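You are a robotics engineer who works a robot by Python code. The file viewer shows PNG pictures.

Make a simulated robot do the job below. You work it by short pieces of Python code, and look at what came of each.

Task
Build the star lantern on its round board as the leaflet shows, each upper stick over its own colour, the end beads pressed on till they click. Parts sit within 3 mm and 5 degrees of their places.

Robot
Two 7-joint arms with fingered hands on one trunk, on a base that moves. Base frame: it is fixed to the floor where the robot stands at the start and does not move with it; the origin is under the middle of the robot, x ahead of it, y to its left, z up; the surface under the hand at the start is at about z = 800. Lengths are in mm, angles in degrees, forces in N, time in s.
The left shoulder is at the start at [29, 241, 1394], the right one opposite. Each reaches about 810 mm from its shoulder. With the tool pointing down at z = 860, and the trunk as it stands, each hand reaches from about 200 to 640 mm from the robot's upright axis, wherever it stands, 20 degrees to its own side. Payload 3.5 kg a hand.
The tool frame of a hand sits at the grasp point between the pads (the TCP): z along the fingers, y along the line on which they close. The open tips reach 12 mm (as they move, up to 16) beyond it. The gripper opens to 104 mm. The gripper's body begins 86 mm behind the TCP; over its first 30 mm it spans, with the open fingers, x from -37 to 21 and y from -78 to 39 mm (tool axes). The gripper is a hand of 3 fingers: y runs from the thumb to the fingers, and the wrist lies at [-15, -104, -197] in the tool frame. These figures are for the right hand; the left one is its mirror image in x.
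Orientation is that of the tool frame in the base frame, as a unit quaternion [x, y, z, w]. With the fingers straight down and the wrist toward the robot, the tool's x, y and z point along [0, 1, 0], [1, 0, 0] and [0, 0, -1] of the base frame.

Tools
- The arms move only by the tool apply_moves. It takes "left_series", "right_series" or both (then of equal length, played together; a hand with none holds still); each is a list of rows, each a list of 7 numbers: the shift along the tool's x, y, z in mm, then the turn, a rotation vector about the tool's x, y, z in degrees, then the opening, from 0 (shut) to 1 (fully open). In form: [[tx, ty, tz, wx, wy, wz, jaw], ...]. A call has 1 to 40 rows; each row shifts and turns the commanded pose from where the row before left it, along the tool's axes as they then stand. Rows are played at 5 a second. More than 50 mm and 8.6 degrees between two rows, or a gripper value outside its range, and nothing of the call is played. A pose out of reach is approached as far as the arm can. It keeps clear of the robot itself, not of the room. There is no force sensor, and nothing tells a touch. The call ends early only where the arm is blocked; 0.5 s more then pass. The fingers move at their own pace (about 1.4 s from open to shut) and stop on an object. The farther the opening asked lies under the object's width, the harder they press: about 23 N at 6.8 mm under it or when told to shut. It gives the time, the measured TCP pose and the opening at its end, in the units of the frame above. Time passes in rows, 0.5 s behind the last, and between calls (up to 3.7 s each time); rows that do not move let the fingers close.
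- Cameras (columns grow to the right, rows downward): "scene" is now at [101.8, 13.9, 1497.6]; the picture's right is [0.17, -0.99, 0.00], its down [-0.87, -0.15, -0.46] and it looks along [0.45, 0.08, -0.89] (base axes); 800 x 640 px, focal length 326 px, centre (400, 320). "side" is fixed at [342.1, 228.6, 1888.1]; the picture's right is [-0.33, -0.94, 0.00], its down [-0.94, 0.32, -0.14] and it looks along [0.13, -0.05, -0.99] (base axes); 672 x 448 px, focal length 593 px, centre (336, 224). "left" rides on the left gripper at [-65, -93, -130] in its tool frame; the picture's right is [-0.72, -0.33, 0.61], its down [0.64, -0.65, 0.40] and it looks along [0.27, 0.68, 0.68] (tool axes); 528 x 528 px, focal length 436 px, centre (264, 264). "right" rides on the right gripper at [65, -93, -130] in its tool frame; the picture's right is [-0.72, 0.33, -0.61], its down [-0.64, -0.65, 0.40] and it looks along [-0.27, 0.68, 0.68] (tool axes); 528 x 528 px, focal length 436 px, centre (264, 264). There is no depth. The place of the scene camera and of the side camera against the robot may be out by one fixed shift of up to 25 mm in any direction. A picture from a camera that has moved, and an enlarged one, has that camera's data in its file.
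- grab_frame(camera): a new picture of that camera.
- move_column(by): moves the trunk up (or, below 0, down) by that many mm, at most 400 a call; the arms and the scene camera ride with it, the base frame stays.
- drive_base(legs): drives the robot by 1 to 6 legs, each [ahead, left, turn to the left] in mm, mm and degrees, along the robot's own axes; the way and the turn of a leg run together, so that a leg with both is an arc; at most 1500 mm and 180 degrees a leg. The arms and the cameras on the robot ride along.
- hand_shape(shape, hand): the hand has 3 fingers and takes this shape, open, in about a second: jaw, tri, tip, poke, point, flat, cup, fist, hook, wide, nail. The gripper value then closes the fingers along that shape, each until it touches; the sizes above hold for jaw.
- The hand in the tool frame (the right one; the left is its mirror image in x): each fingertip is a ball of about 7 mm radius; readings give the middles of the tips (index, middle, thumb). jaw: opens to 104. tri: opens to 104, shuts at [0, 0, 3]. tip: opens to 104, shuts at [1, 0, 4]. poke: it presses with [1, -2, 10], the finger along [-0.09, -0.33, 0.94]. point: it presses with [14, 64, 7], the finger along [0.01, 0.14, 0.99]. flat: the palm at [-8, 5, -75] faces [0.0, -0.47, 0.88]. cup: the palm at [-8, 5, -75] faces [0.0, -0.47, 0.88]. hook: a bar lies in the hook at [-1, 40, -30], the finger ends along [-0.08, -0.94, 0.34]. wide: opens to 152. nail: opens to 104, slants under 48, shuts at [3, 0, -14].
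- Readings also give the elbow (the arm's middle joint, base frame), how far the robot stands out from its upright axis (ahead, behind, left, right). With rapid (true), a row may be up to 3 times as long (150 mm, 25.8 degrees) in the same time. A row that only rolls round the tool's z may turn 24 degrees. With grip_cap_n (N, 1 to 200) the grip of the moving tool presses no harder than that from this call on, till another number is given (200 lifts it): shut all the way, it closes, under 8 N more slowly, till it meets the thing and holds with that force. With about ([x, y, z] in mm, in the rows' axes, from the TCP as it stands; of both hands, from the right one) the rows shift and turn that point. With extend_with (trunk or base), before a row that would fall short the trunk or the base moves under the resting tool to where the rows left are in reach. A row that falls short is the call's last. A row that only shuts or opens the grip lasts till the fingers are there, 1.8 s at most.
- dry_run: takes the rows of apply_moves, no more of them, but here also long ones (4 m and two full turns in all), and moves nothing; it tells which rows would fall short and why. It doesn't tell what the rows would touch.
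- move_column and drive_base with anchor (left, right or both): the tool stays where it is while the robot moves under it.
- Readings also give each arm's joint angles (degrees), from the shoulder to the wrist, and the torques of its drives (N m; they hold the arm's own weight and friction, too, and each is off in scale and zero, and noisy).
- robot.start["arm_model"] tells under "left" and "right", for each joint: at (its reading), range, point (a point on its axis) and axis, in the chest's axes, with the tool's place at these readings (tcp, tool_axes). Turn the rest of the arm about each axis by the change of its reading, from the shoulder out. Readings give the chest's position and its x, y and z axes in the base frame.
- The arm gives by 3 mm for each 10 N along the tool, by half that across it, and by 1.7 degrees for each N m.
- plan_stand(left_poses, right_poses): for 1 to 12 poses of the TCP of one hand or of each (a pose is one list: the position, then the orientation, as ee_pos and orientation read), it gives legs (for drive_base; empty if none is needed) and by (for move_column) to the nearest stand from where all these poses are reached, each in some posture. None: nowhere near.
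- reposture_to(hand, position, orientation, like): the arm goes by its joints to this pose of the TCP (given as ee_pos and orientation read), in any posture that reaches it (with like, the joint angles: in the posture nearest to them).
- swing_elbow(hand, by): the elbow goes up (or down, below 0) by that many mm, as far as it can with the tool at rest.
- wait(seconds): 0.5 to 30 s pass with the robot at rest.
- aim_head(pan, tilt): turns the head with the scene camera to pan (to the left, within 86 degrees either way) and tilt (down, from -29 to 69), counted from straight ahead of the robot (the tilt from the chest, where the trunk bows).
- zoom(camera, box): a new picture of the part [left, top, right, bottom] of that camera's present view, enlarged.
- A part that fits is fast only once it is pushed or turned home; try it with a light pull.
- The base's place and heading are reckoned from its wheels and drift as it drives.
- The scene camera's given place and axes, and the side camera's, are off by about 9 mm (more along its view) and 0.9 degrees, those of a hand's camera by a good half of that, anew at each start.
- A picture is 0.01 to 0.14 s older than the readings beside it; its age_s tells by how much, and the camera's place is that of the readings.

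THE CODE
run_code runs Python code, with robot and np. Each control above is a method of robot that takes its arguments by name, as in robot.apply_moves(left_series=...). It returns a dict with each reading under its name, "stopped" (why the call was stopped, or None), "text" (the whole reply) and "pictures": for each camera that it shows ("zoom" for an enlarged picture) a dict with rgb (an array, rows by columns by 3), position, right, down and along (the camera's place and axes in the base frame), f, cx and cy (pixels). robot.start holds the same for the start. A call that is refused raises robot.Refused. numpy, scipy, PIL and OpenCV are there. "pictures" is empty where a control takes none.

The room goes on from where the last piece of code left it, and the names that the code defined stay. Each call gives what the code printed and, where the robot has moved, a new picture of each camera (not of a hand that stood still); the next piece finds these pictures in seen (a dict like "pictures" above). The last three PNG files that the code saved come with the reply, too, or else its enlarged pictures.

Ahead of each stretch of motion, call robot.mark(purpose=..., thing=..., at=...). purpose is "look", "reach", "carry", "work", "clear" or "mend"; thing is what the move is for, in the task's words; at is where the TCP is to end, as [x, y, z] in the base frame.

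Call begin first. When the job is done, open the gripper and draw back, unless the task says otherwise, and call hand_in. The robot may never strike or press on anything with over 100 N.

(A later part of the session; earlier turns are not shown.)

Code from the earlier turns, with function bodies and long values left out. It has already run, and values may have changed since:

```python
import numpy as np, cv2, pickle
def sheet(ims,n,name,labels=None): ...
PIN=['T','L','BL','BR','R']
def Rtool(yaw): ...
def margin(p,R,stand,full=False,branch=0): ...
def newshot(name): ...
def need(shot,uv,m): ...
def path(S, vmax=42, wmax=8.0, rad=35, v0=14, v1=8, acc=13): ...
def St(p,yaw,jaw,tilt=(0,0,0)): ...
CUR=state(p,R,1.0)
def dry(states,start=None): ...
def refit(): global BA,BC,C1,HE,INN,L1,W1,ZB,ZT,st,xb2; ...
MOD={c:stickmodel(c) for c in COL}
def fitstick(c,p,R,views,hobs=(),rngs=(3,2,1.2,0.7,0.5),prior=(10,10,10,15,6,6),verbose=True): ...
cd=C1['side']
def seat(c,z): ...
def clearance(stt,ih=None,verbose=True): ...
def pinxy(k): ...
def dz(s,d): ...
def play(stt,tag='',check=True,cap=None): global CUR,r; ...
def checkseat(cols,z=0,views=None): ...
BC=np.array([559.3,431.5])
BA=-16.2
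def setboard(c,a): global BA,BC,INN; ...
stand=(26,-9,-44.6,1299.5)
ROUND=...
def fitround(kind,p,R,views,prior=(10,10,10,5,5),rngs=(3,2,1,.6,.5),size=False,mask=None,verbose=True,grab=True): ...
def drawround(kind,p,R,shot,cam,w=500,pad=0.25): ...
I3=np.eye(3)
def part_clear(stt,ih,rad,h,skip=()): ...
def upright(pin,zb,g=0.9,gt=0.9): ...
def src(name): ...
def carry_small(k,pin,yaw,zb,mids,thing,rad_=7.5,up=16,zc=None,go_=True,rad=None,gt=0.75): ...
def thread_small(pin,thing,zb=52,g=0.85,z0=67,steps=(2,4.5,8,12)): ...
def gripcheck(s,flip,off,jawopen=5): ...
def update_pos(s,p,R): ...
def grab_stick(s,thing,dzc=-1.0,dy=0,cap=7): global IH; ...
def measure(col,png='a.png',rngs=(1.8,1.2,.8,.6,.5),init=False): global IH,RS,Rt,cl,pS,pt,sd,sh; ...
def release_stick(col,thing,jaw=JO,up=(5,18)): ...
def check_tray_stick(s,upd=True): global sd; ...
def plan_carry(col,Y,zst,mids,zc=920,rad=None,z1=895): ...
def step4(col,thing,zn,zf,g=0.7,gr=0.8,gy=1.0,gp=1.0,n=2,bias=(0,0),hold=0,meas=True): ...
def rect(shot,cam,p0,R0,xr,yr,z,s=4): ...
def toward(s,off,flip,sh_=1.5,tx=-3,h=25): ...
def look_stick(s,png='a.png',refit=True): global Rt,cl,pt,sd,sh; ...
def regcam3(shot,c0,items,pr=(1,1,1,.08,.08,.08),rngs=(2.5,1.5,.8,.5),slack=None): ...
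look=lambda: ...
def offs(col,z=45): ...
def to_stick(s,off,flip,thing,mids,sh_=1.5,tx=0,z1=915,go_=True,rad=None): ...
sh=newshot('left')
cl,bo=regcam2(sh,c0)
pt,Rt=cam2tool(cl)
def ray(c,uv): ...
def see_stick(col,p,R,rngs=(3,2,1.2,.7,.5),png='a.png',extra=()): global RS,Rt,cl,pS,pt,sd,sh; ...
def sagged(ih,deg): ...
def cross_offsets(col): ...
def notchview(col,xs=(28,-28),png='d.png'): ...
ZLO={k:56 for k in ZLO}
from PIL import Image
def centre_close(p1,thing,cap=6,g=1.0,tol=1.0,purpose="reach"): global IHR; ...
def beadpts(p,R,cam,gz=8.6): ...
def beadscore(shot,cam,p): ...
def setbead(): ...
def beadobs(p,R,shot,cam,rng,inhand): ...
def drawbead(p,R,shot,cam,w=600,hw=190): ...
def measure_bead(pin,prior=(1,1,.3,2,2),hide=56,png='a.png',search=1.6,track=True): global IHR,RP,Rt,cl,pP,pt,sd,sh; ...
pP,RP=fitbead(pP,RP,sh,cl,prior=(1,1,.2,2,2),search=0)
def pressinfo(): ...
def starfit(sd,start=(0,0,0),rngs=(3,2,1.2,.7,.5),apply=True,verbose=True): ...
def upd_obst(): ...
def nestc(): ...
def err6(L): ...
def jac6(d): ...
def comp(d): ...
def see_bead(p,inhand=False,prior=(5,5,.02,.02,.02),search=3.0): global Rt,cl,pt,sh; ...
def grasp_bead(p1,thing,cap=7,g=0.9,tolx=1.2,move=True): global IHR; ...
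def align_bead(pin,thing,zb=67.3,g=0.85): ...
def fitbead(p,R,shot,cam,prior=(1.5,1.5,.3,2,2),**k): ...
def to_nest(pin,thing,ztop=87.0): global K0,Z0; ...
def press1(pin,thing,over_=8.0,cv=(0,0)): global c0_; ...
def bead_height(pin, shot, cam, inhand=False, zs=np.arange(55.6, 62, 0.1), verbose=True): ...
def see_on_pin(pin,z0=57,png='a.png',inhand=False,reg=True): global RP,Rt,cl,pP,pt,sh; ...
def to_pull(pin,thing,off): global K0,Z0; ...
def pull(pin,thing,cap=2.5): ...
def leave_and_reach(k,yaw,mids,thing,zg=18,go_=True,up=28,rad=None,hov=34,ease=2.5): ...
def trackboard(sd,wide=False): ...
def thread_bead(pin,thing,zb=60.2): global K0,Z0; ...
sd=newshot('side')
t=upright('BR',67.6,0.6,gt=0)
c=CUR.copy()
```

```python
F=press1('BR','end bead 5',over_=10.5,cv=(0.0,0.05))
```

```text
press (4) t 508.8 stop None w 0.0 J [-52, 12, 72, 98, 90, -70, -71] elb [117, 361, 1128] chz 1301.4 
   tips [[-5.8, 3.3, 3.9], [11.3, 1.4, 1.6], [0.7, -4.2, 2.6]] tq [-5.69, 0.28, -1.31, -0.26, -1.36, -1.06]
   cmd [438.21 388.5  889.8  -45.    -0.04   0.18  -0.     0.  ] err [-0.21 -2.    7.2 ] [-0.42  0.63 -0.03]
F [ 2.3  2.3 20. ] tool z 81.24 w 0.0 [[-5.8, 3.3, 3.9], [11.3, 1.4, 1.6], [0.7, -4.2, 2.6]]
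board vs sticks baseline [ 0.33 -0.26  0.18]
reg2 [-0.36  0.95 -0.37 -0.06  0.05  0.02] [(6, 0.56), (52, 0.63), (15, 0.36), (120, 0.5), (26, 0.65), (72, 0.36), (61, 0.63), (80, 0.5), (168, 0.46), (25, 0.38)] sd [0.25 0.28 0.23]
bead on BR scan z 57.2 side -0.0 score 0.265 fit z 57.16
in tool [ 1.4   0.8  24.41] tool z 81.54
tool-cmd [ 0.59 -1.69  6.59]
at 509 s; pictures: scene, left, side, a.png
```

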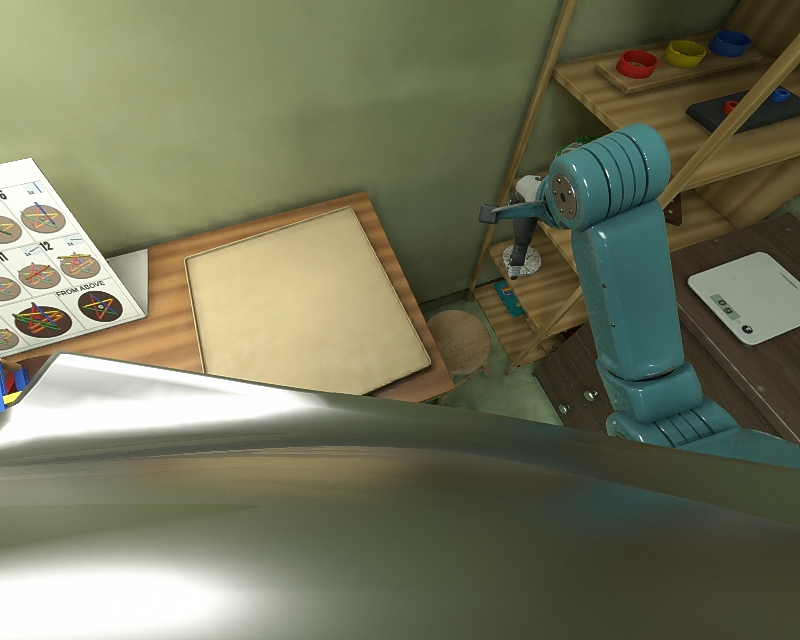

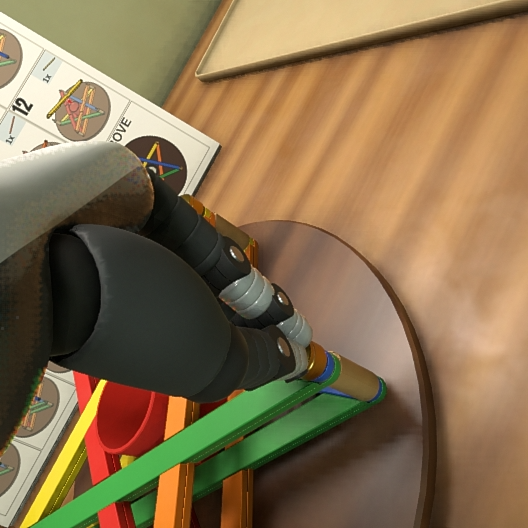

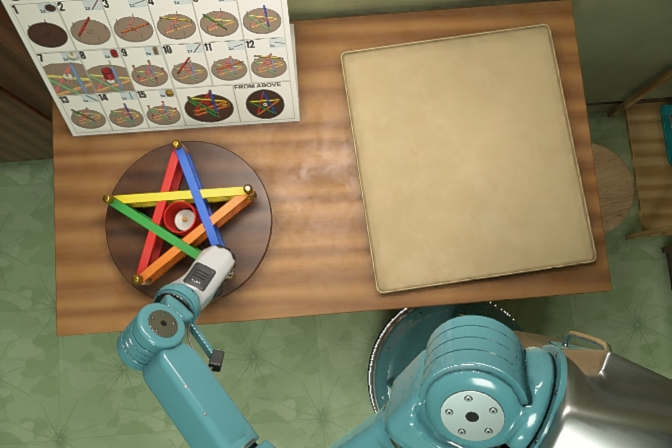

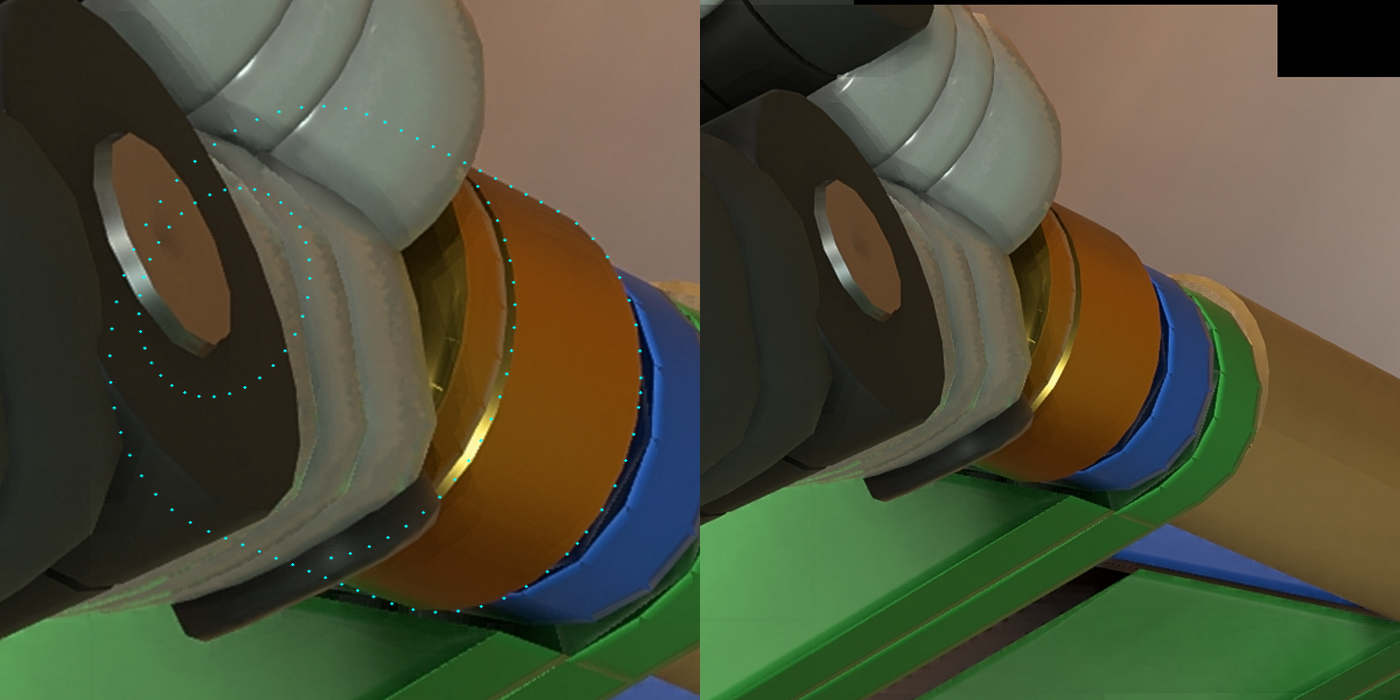

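```python
to_pull('BR','end bead 5',np.array([-1.2,-0.3,-2.5]))
d=Rt.T@(pP-pt)
if pP[2]-ZB<57.5 and np.linalg.norm(d[:2]-[1.5,1.2])<3: pull('BR','end bead 5',cap=2.2)
```

```text
to pull (5) t 510.9 stop None w 22.5 J [-51, 12, 70, 97, 90, -70, -72] elb [118, 358, 1124] chz 1300.0 
   tips [[-6.3, 19.3, 2.9], [11.0, 19.0, 3.8], [0.4, -19.8, 3.4]] tq [-6.1, 3.57, 5.15, 2.65, 0.51, 0.35]
   cmd [439.93 387.31 886.95 -45.    -0.04   0.18  -0.     0.23] err [-1.93 -2.61 -1.25] [-0.2   0.1  -0.18]
reg2 [-0.12  0.68  0.14 -0.05  0.08  0.01] [(6, 0.33), (26, 0.73), (2, 0.28), (92, 0.54), (17, 0.32), (63, 0.37), (28, 0.39), (45, 0.22), (100, 0.37), (15, 0.33)] sd [0.25 0.28 0.29]
bead on BR scan z 57.4 side -0.0 score 0.385 fit z 57.31
in tool [ 3.06  0.39 12.45] tool z 69.75
tool-cmd [-1.73 -1.96 -2.34]
pinch (3) t 512.3 stop None w 10.3 J [-51, 12, 70, 96, 90, -70, -72] elb [119, 360, 1122] chz 1300.0 
   tips [[-6.2, 11.3, 4.0], [11.5, 12.0, 4.0], [0.1, -12.3, 3.4]] tq [-6.46, 3.1, 5.67, 2.38, 0.33, 0.12]
   cmd [440.36 388.63 886.6  -45.    -0.04   0.18  -0.     0.  ] err [-2.06 -1.53 -2.2 ] [-0.14  0.25 -0.18]
F [ 1.6 -0.9 -1.2] tool z 68.45 w 10.3 [[-6.2, 11.3, 4.0], [11.5, 12.0, 4.0], [0.1, -12.3, 3.4]]
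light pull (2) t 513.0 stop None w 9.7 J [-51, 12, 71, 97, 90, -70, -71] elb [121, 359, 1125] chz 1300.0 
   tips [[-6.2, 11.3, 4.0], [11.5, 12.0, 4.0], [0.1, -12.3, 3.4]] tq [-6.74, 3.9, 6.49, 3.0, 0.79, 0.35]
   cmd [440.36 388.63 890.8  -45.    -0.04   0.18  -0.     0.  ] err [-2.56 -2.33 -2.8 ] [-0.1   0.14 -0.18]
F [ 1.  -0.8 -4.6] tool z 72.05 w 9.7 [[-6.2, 11.3, 4.0], [11.5, 12.0, 4.0], [0.1, -12.3, 3.4]]
force on hand [-0.59  0.07 -3.46] sd [0.62 0.54 1.1 ] res [-0.39 -0.08 -0.15 -0.13  0.06  0.04 -0.  ]
board vs sticks baseline [ 0.34 -0.26  0.19]
reg2 [-0.19  0.89  0.92 -0.11  0.13  0.02] [(12, 0.29), (39, 0.58), (14, 0.46), (114, 0.56), (21, 0.43), (67, 0.37), (32, 0.37), (66, 0.29), (119, 0.39), (15, 0.33)] sd [0.25 0.28 0.27]
bead on BR scan z 57.2 side -0.0 score 0.32 fit z 57.03
in tool [ 1.66  1.28 15.27] tool z 72.29
at 513 s; pictures: scene, left, side, a.png
```

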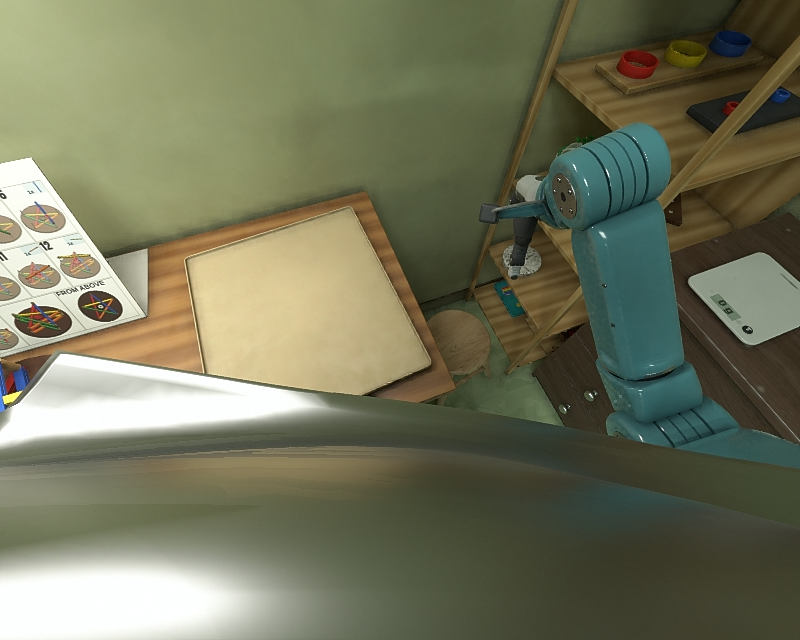

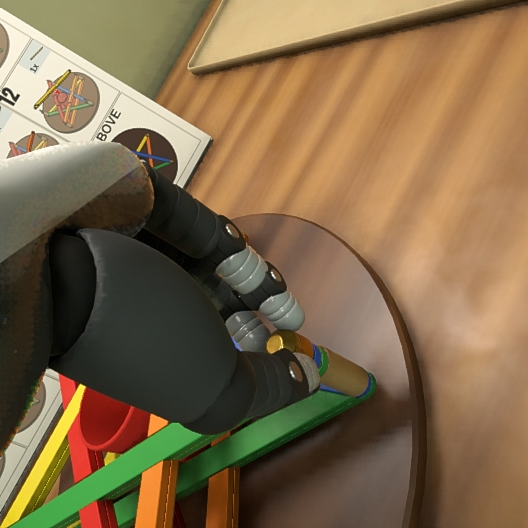

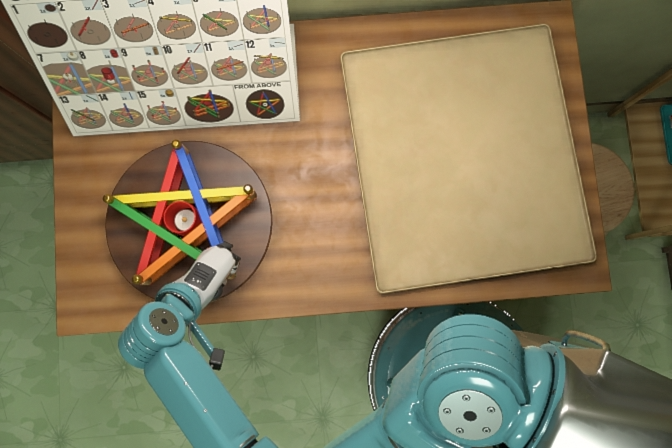

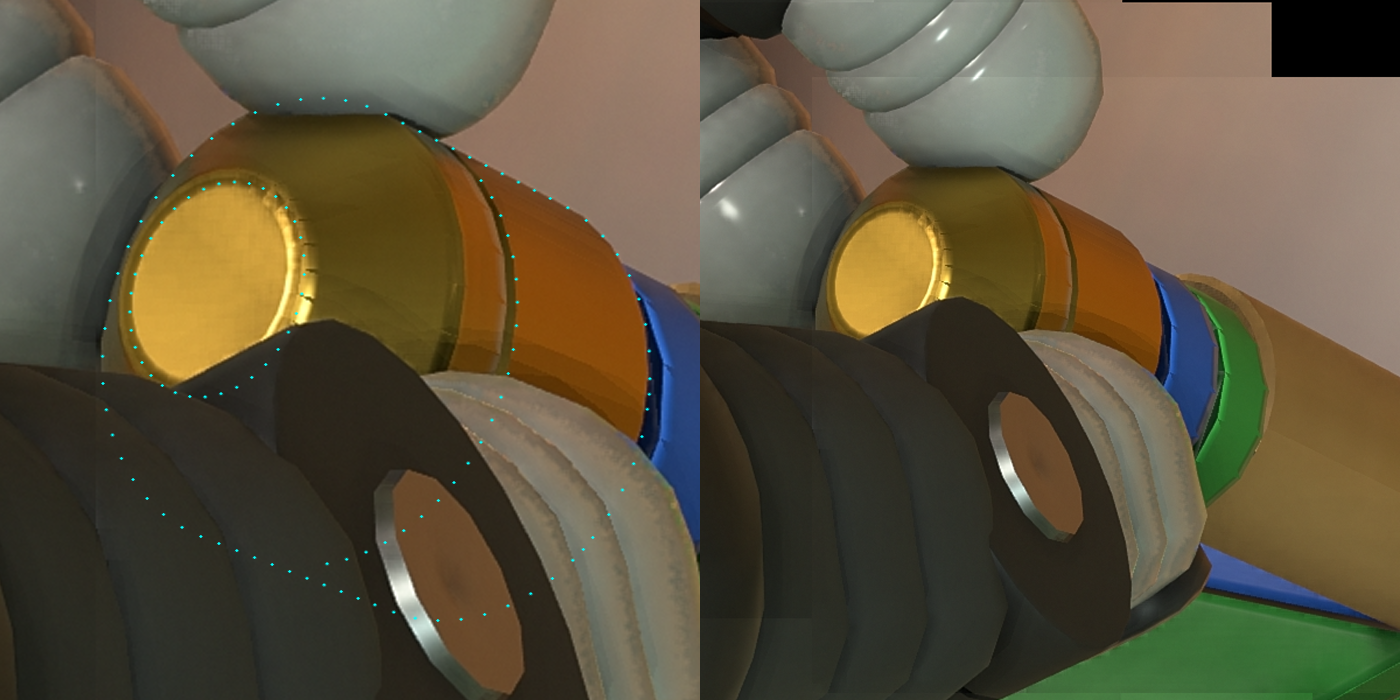

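```python
BEADED=list(PIN); ZLO['BR']=70; upd_obst()
o=dz(CUR,-1.0); o[7]=0.22; f=dz(o,45); f[7]=0.3; tg=St([500,150,975],-40,1.0)
stt=np.r_[[o],path([o,f,tg],rad=[25],v0=12,v1=8,acc=12)]; print([int(margin(s[:3],Rtool(s[3]),stand)) for s in stt]); print(np.round(stt[:,[0,1,2,3,7]],2)); clearance(stt); tx=dry(stt); print(tx)
assert 'every row' in tx
robot.mark(purpose="clear",thing='star lantern',at=list(tg[:3])); play(stt,'draw back',cap=200)
sd=newshot('side'); trackboard(sd)
c=cd.proj(np.r_[BC,ZB+35]); sd.fill(robot,(c[0]-560,c[1]-560,c[0]+560,c[1]+560)); Image.fromarray(sd.crop(c,540,1.3)).save('a.png')
```

```text
[26, 26, 25, 24, 26, 20, 15, 10, 8, 6, 6]
[[440.36 388.63 889.8  -45.     0.22]
 [440.36 388.63 901.27 -45.     0.24]
 [440.88 386.55 923.95 -44.96   0.29]
 [447.82 358.79 939.83 -44.37   0.39]
 [457.43 320.33 946.3  -43.57   0.5 ]
 [467.04 281.86 952.78 -42.76   0.61]
 [476.66 243.4  959.26 -41.96   0.73]
 [486.27 204.94 965.74 -41.15   0.84]
 [493.59 175.64 970.68 -40.54   0.92]
 [498.17 157.33 973.77 -40.15   0.98]
 [500.   150.   975.   -40.     1.  ]]
clear {'BR': -10}
every row is in reach

draw back (11) t 515.7 stop None w 89.4 J [-37, 19, 52, 138, 53, -77, -10] elb [186, 336, 1075] chz 1299.7 
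   tips [[-6.3, 49.8, 5.3], [11.5, 49.4, 5.8], [-0.1, -49.6, 4.7]] tq [-2.03, 3.49, 3.76, 3.32, 0.28, 1.04]
   cmd [500. 150. 975. -40.   0.   0.   0.   1.] err [ 0.7 -1.5 -3.2] [-0.2   0.16 -0.31]
board vs sticks baseline [ 0.31 -0.24  0.17]
at 516 s; pictures: scene, left, side, a.png
```

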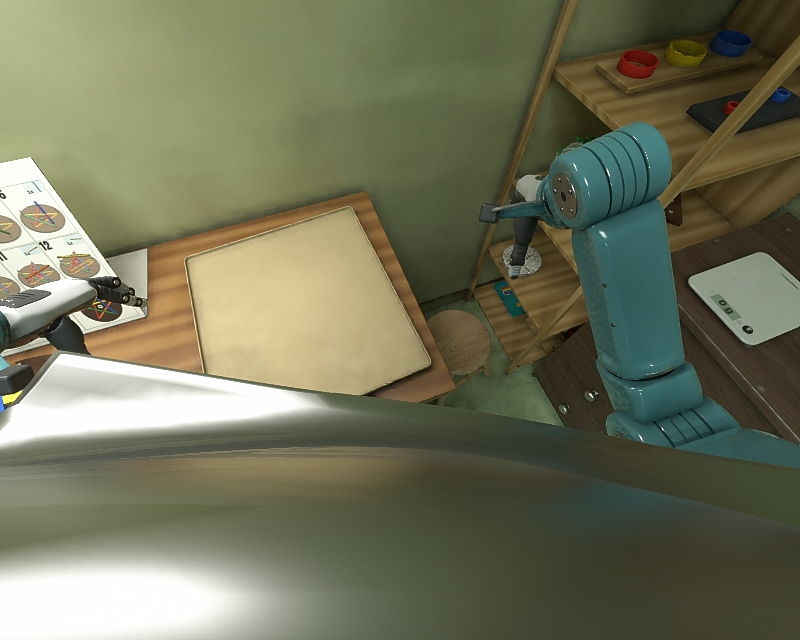

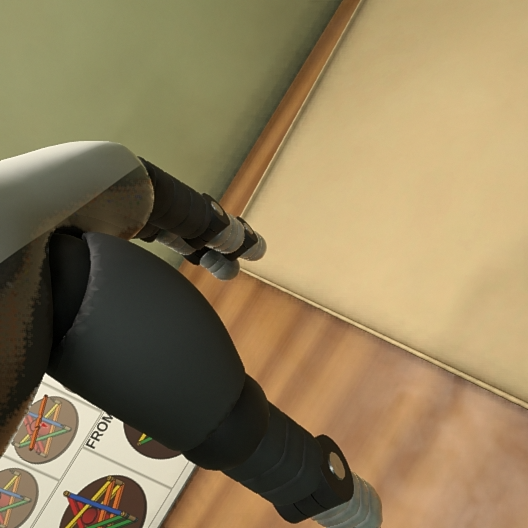

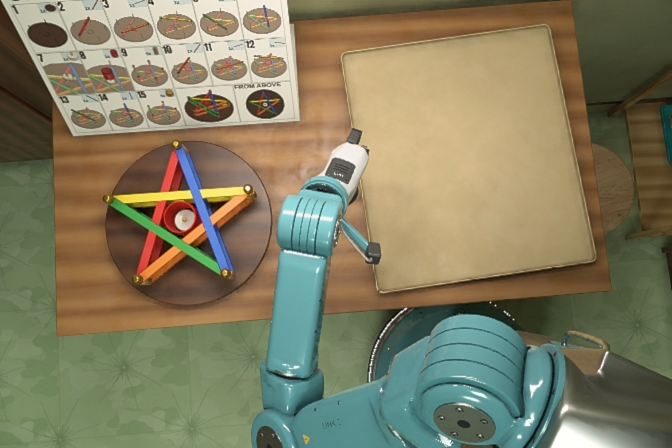

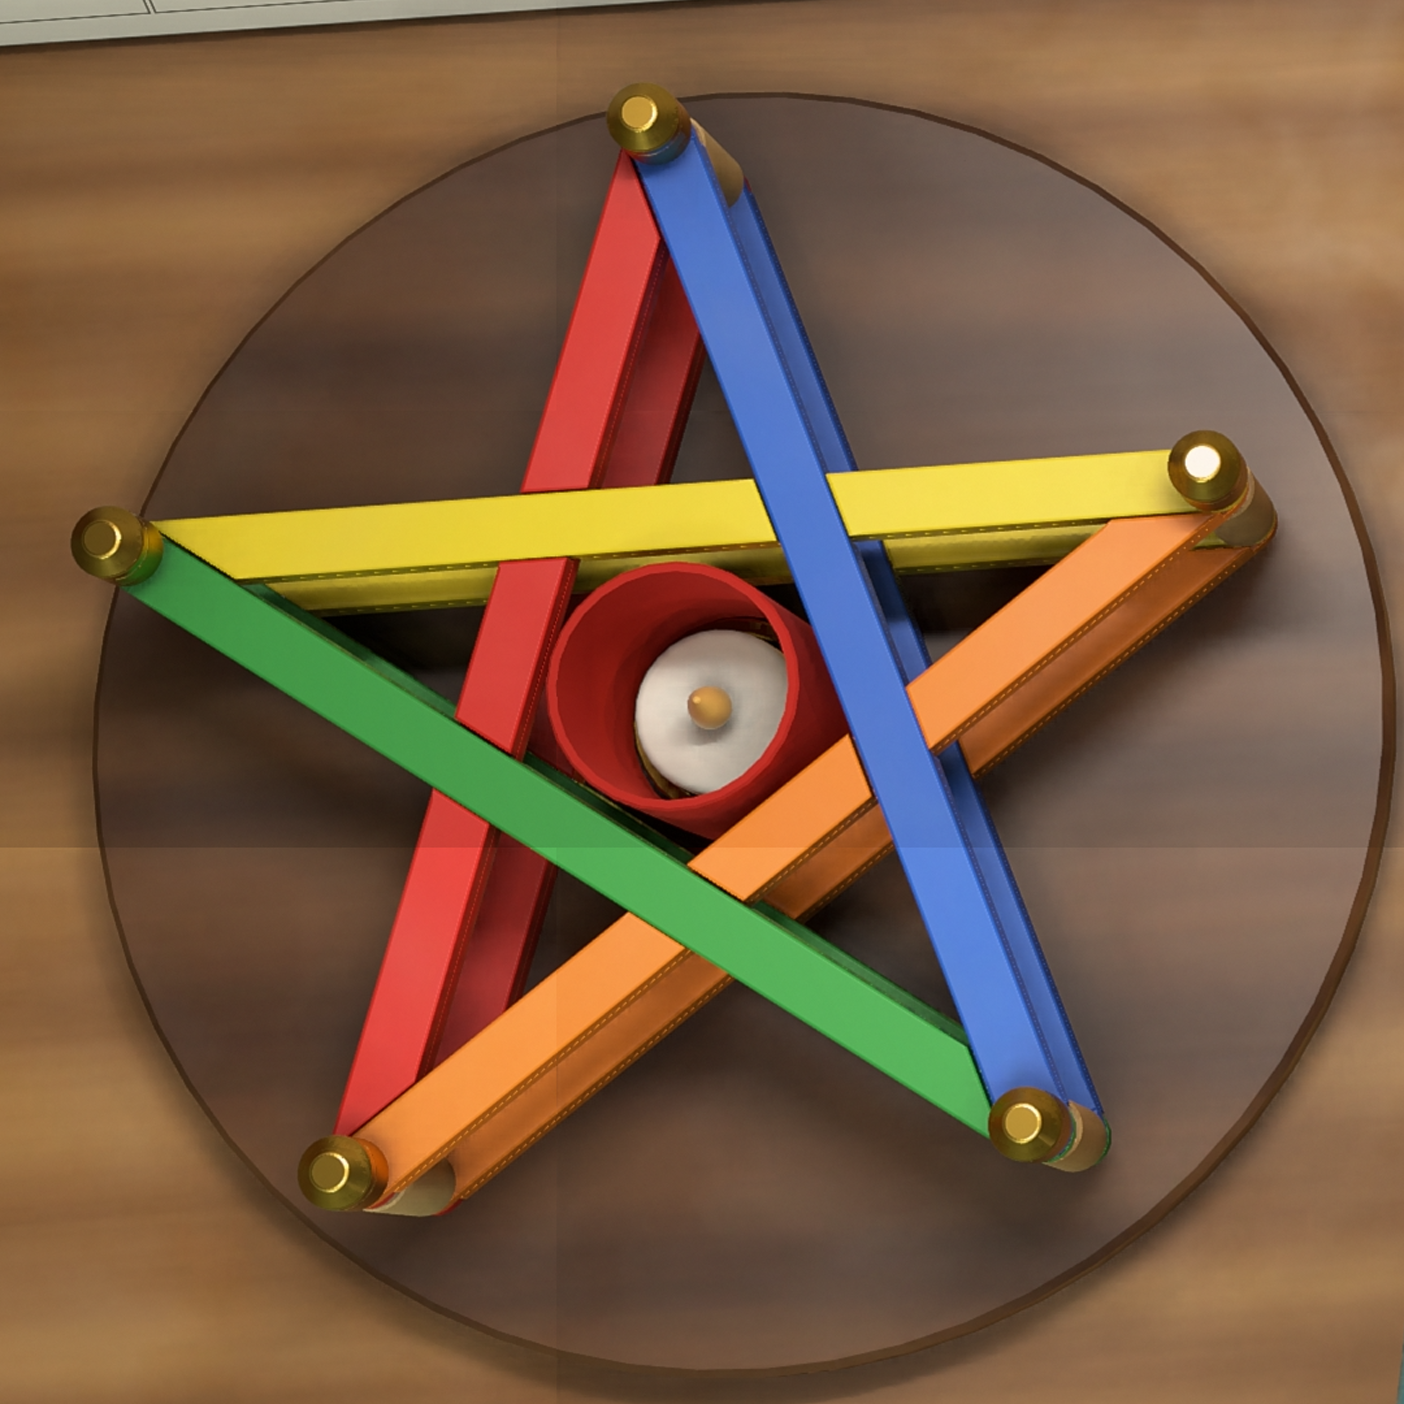

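```python
x=trackboard(sd); setboard(BC+x[:2],BA+x[2]); print(BC,BA)
print(ROUND['candle'],ROUND['shade'])
ims=[]
for kind,z in (('shade',0),('candle',0)):
    p0=np.r_[BC,ZB+z]
    mask=(lambda P,T,uv,cam:P[:,2]>55) if kind=='shade' else (lambda P,T,uv,cam:P[:,2]>10)
    p,R=fitround(kind,p0,I3,[(sd,cd)],prior=(5,5,.01,.01,.01),rngs=(2,1.2,.7,.5),mask=mask); print(kind,'off centre',(p-p0).round(2)); ims.append(drawround(kind,p,R,sd,cd,w=500,pad=.15))
checkseat('ROYGB',45)
for k in PIN:
    p0=np.r_[pinxy(k),ZB+57]; p,R=fitround('bead',p0,I3,[(sd,cd)],prior=(3,3,.01,.01,.01),rngs=(1.2,.7,.5),verbose=False); print(k,(p-p0).round(2))
z=robot.zoom(camera='side',box=[180,66,300,146])['pictures']['zoom']['rgb']
sheet(ims,2,'a.png'); Image.fromarray(z).resize((1344,896),Image.LANCZOS).save('b.png')
```

```text
board vs sticks baseline [ 0.32 -0.23  0.17]
[558.38 429.98] -15.7281805569218
{'prof': [(18.85, 0), (18.85, 16.9), (18.15, 17.7)], 'circ': []} {'prof': [(27.3, 0), (27.3, 62)], 'circ': [(25, 62)]}
shade fit [(106, 0.4)] x [-0.47  0.03  0.    0.   -0.  ]  sd [0.04 0.04 0.01 0.01 0.01]
shade off centre [-0.47  0.03  0.  ]
candle fit [(48, 0.29)] x [ 0.34  1.06  0.   -0.   -0.  ]  sd [0.05 0.05 0.01 0.01 0.01]
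candle off centre [0.34 1.06 0.  ]
R 168 [array([-0.02, -0.52, -0.  ]), array([-0.02, -0.92,  0.01])]
O 182 [array([-0.74,  0.53,  0.  ]), array([-0.74, -0.22,  0.  ])]
Y 158 [array([ 0.54, -0.13,  0.01]), array([ 0.54, -0.22, -0.01])]
G 188 [array([ 0.12, -1.09,  0.01]), array([ 0.12, -1.12,  0.  ])]
B 170 [array([0.  , 0.68, 0.  ]), array([0.  , 0.3 , 0.01])]
T [-0.37 -0.17 -0.  ]
L [-0.05 -0.11 -0.  ]
BL [ 0.04  0.02 -0.  ]
BR [-0.22  0.02 -0.  ]
R [-0.23  0.02 -0.  ]
at 516 s; pictures: a.png, b.png
```

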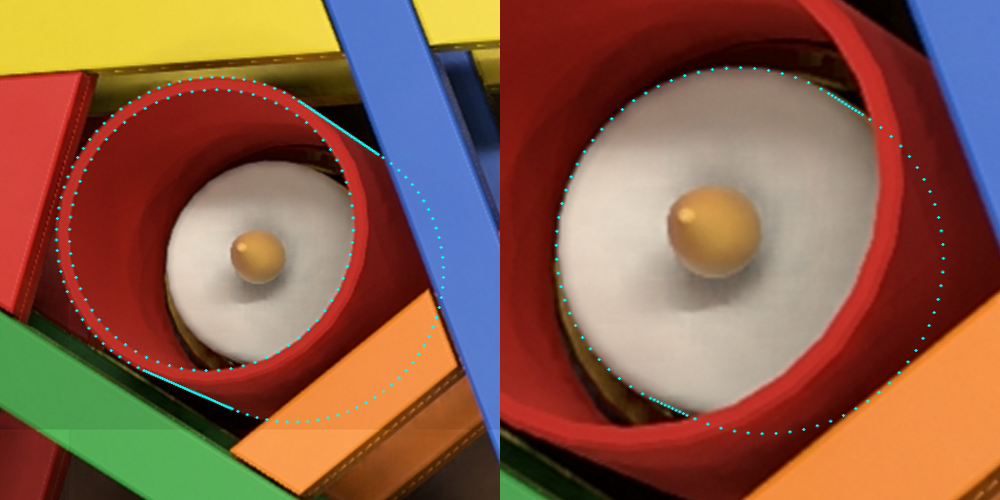

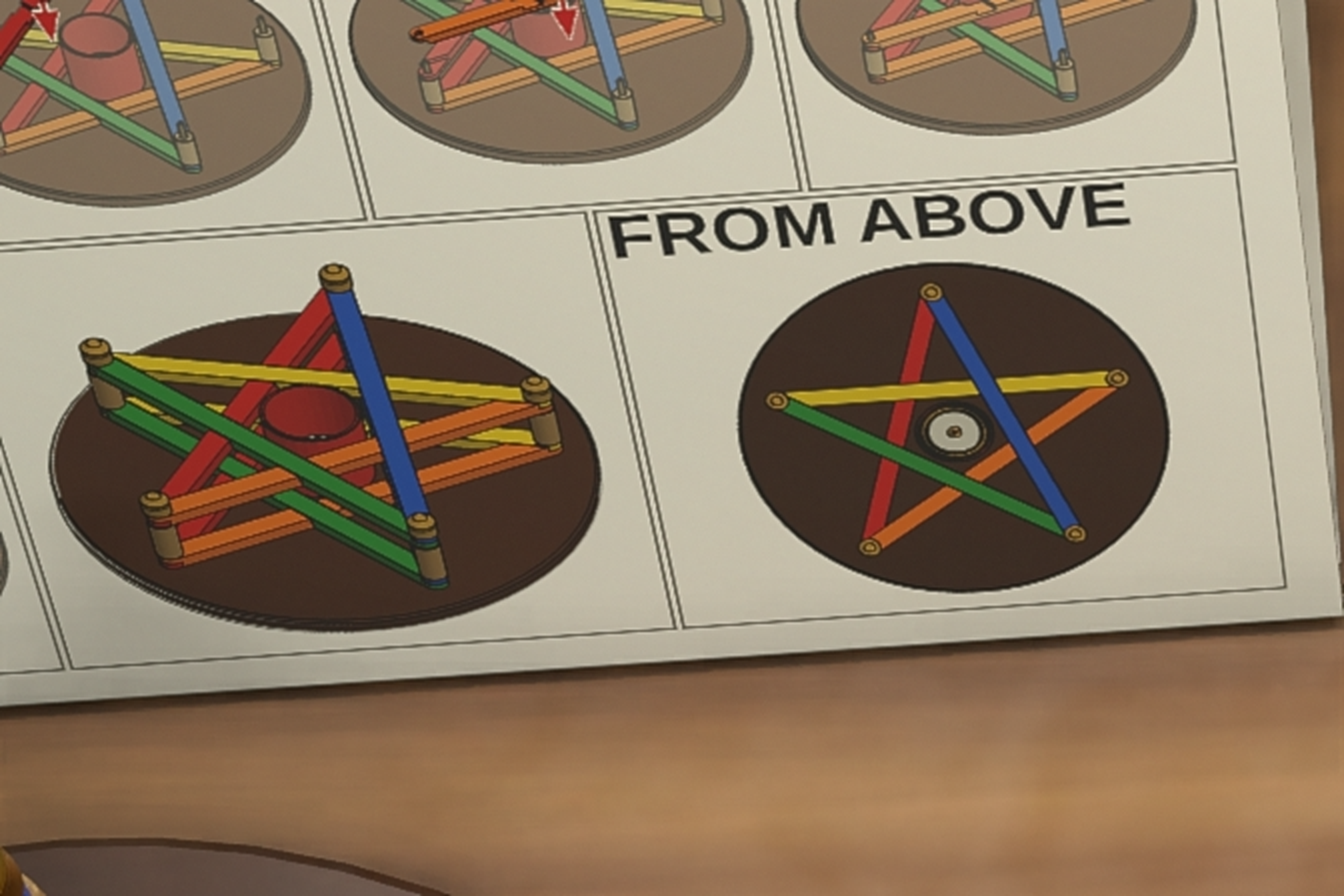

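Request:
hand_in()

```text
Handed in.
```

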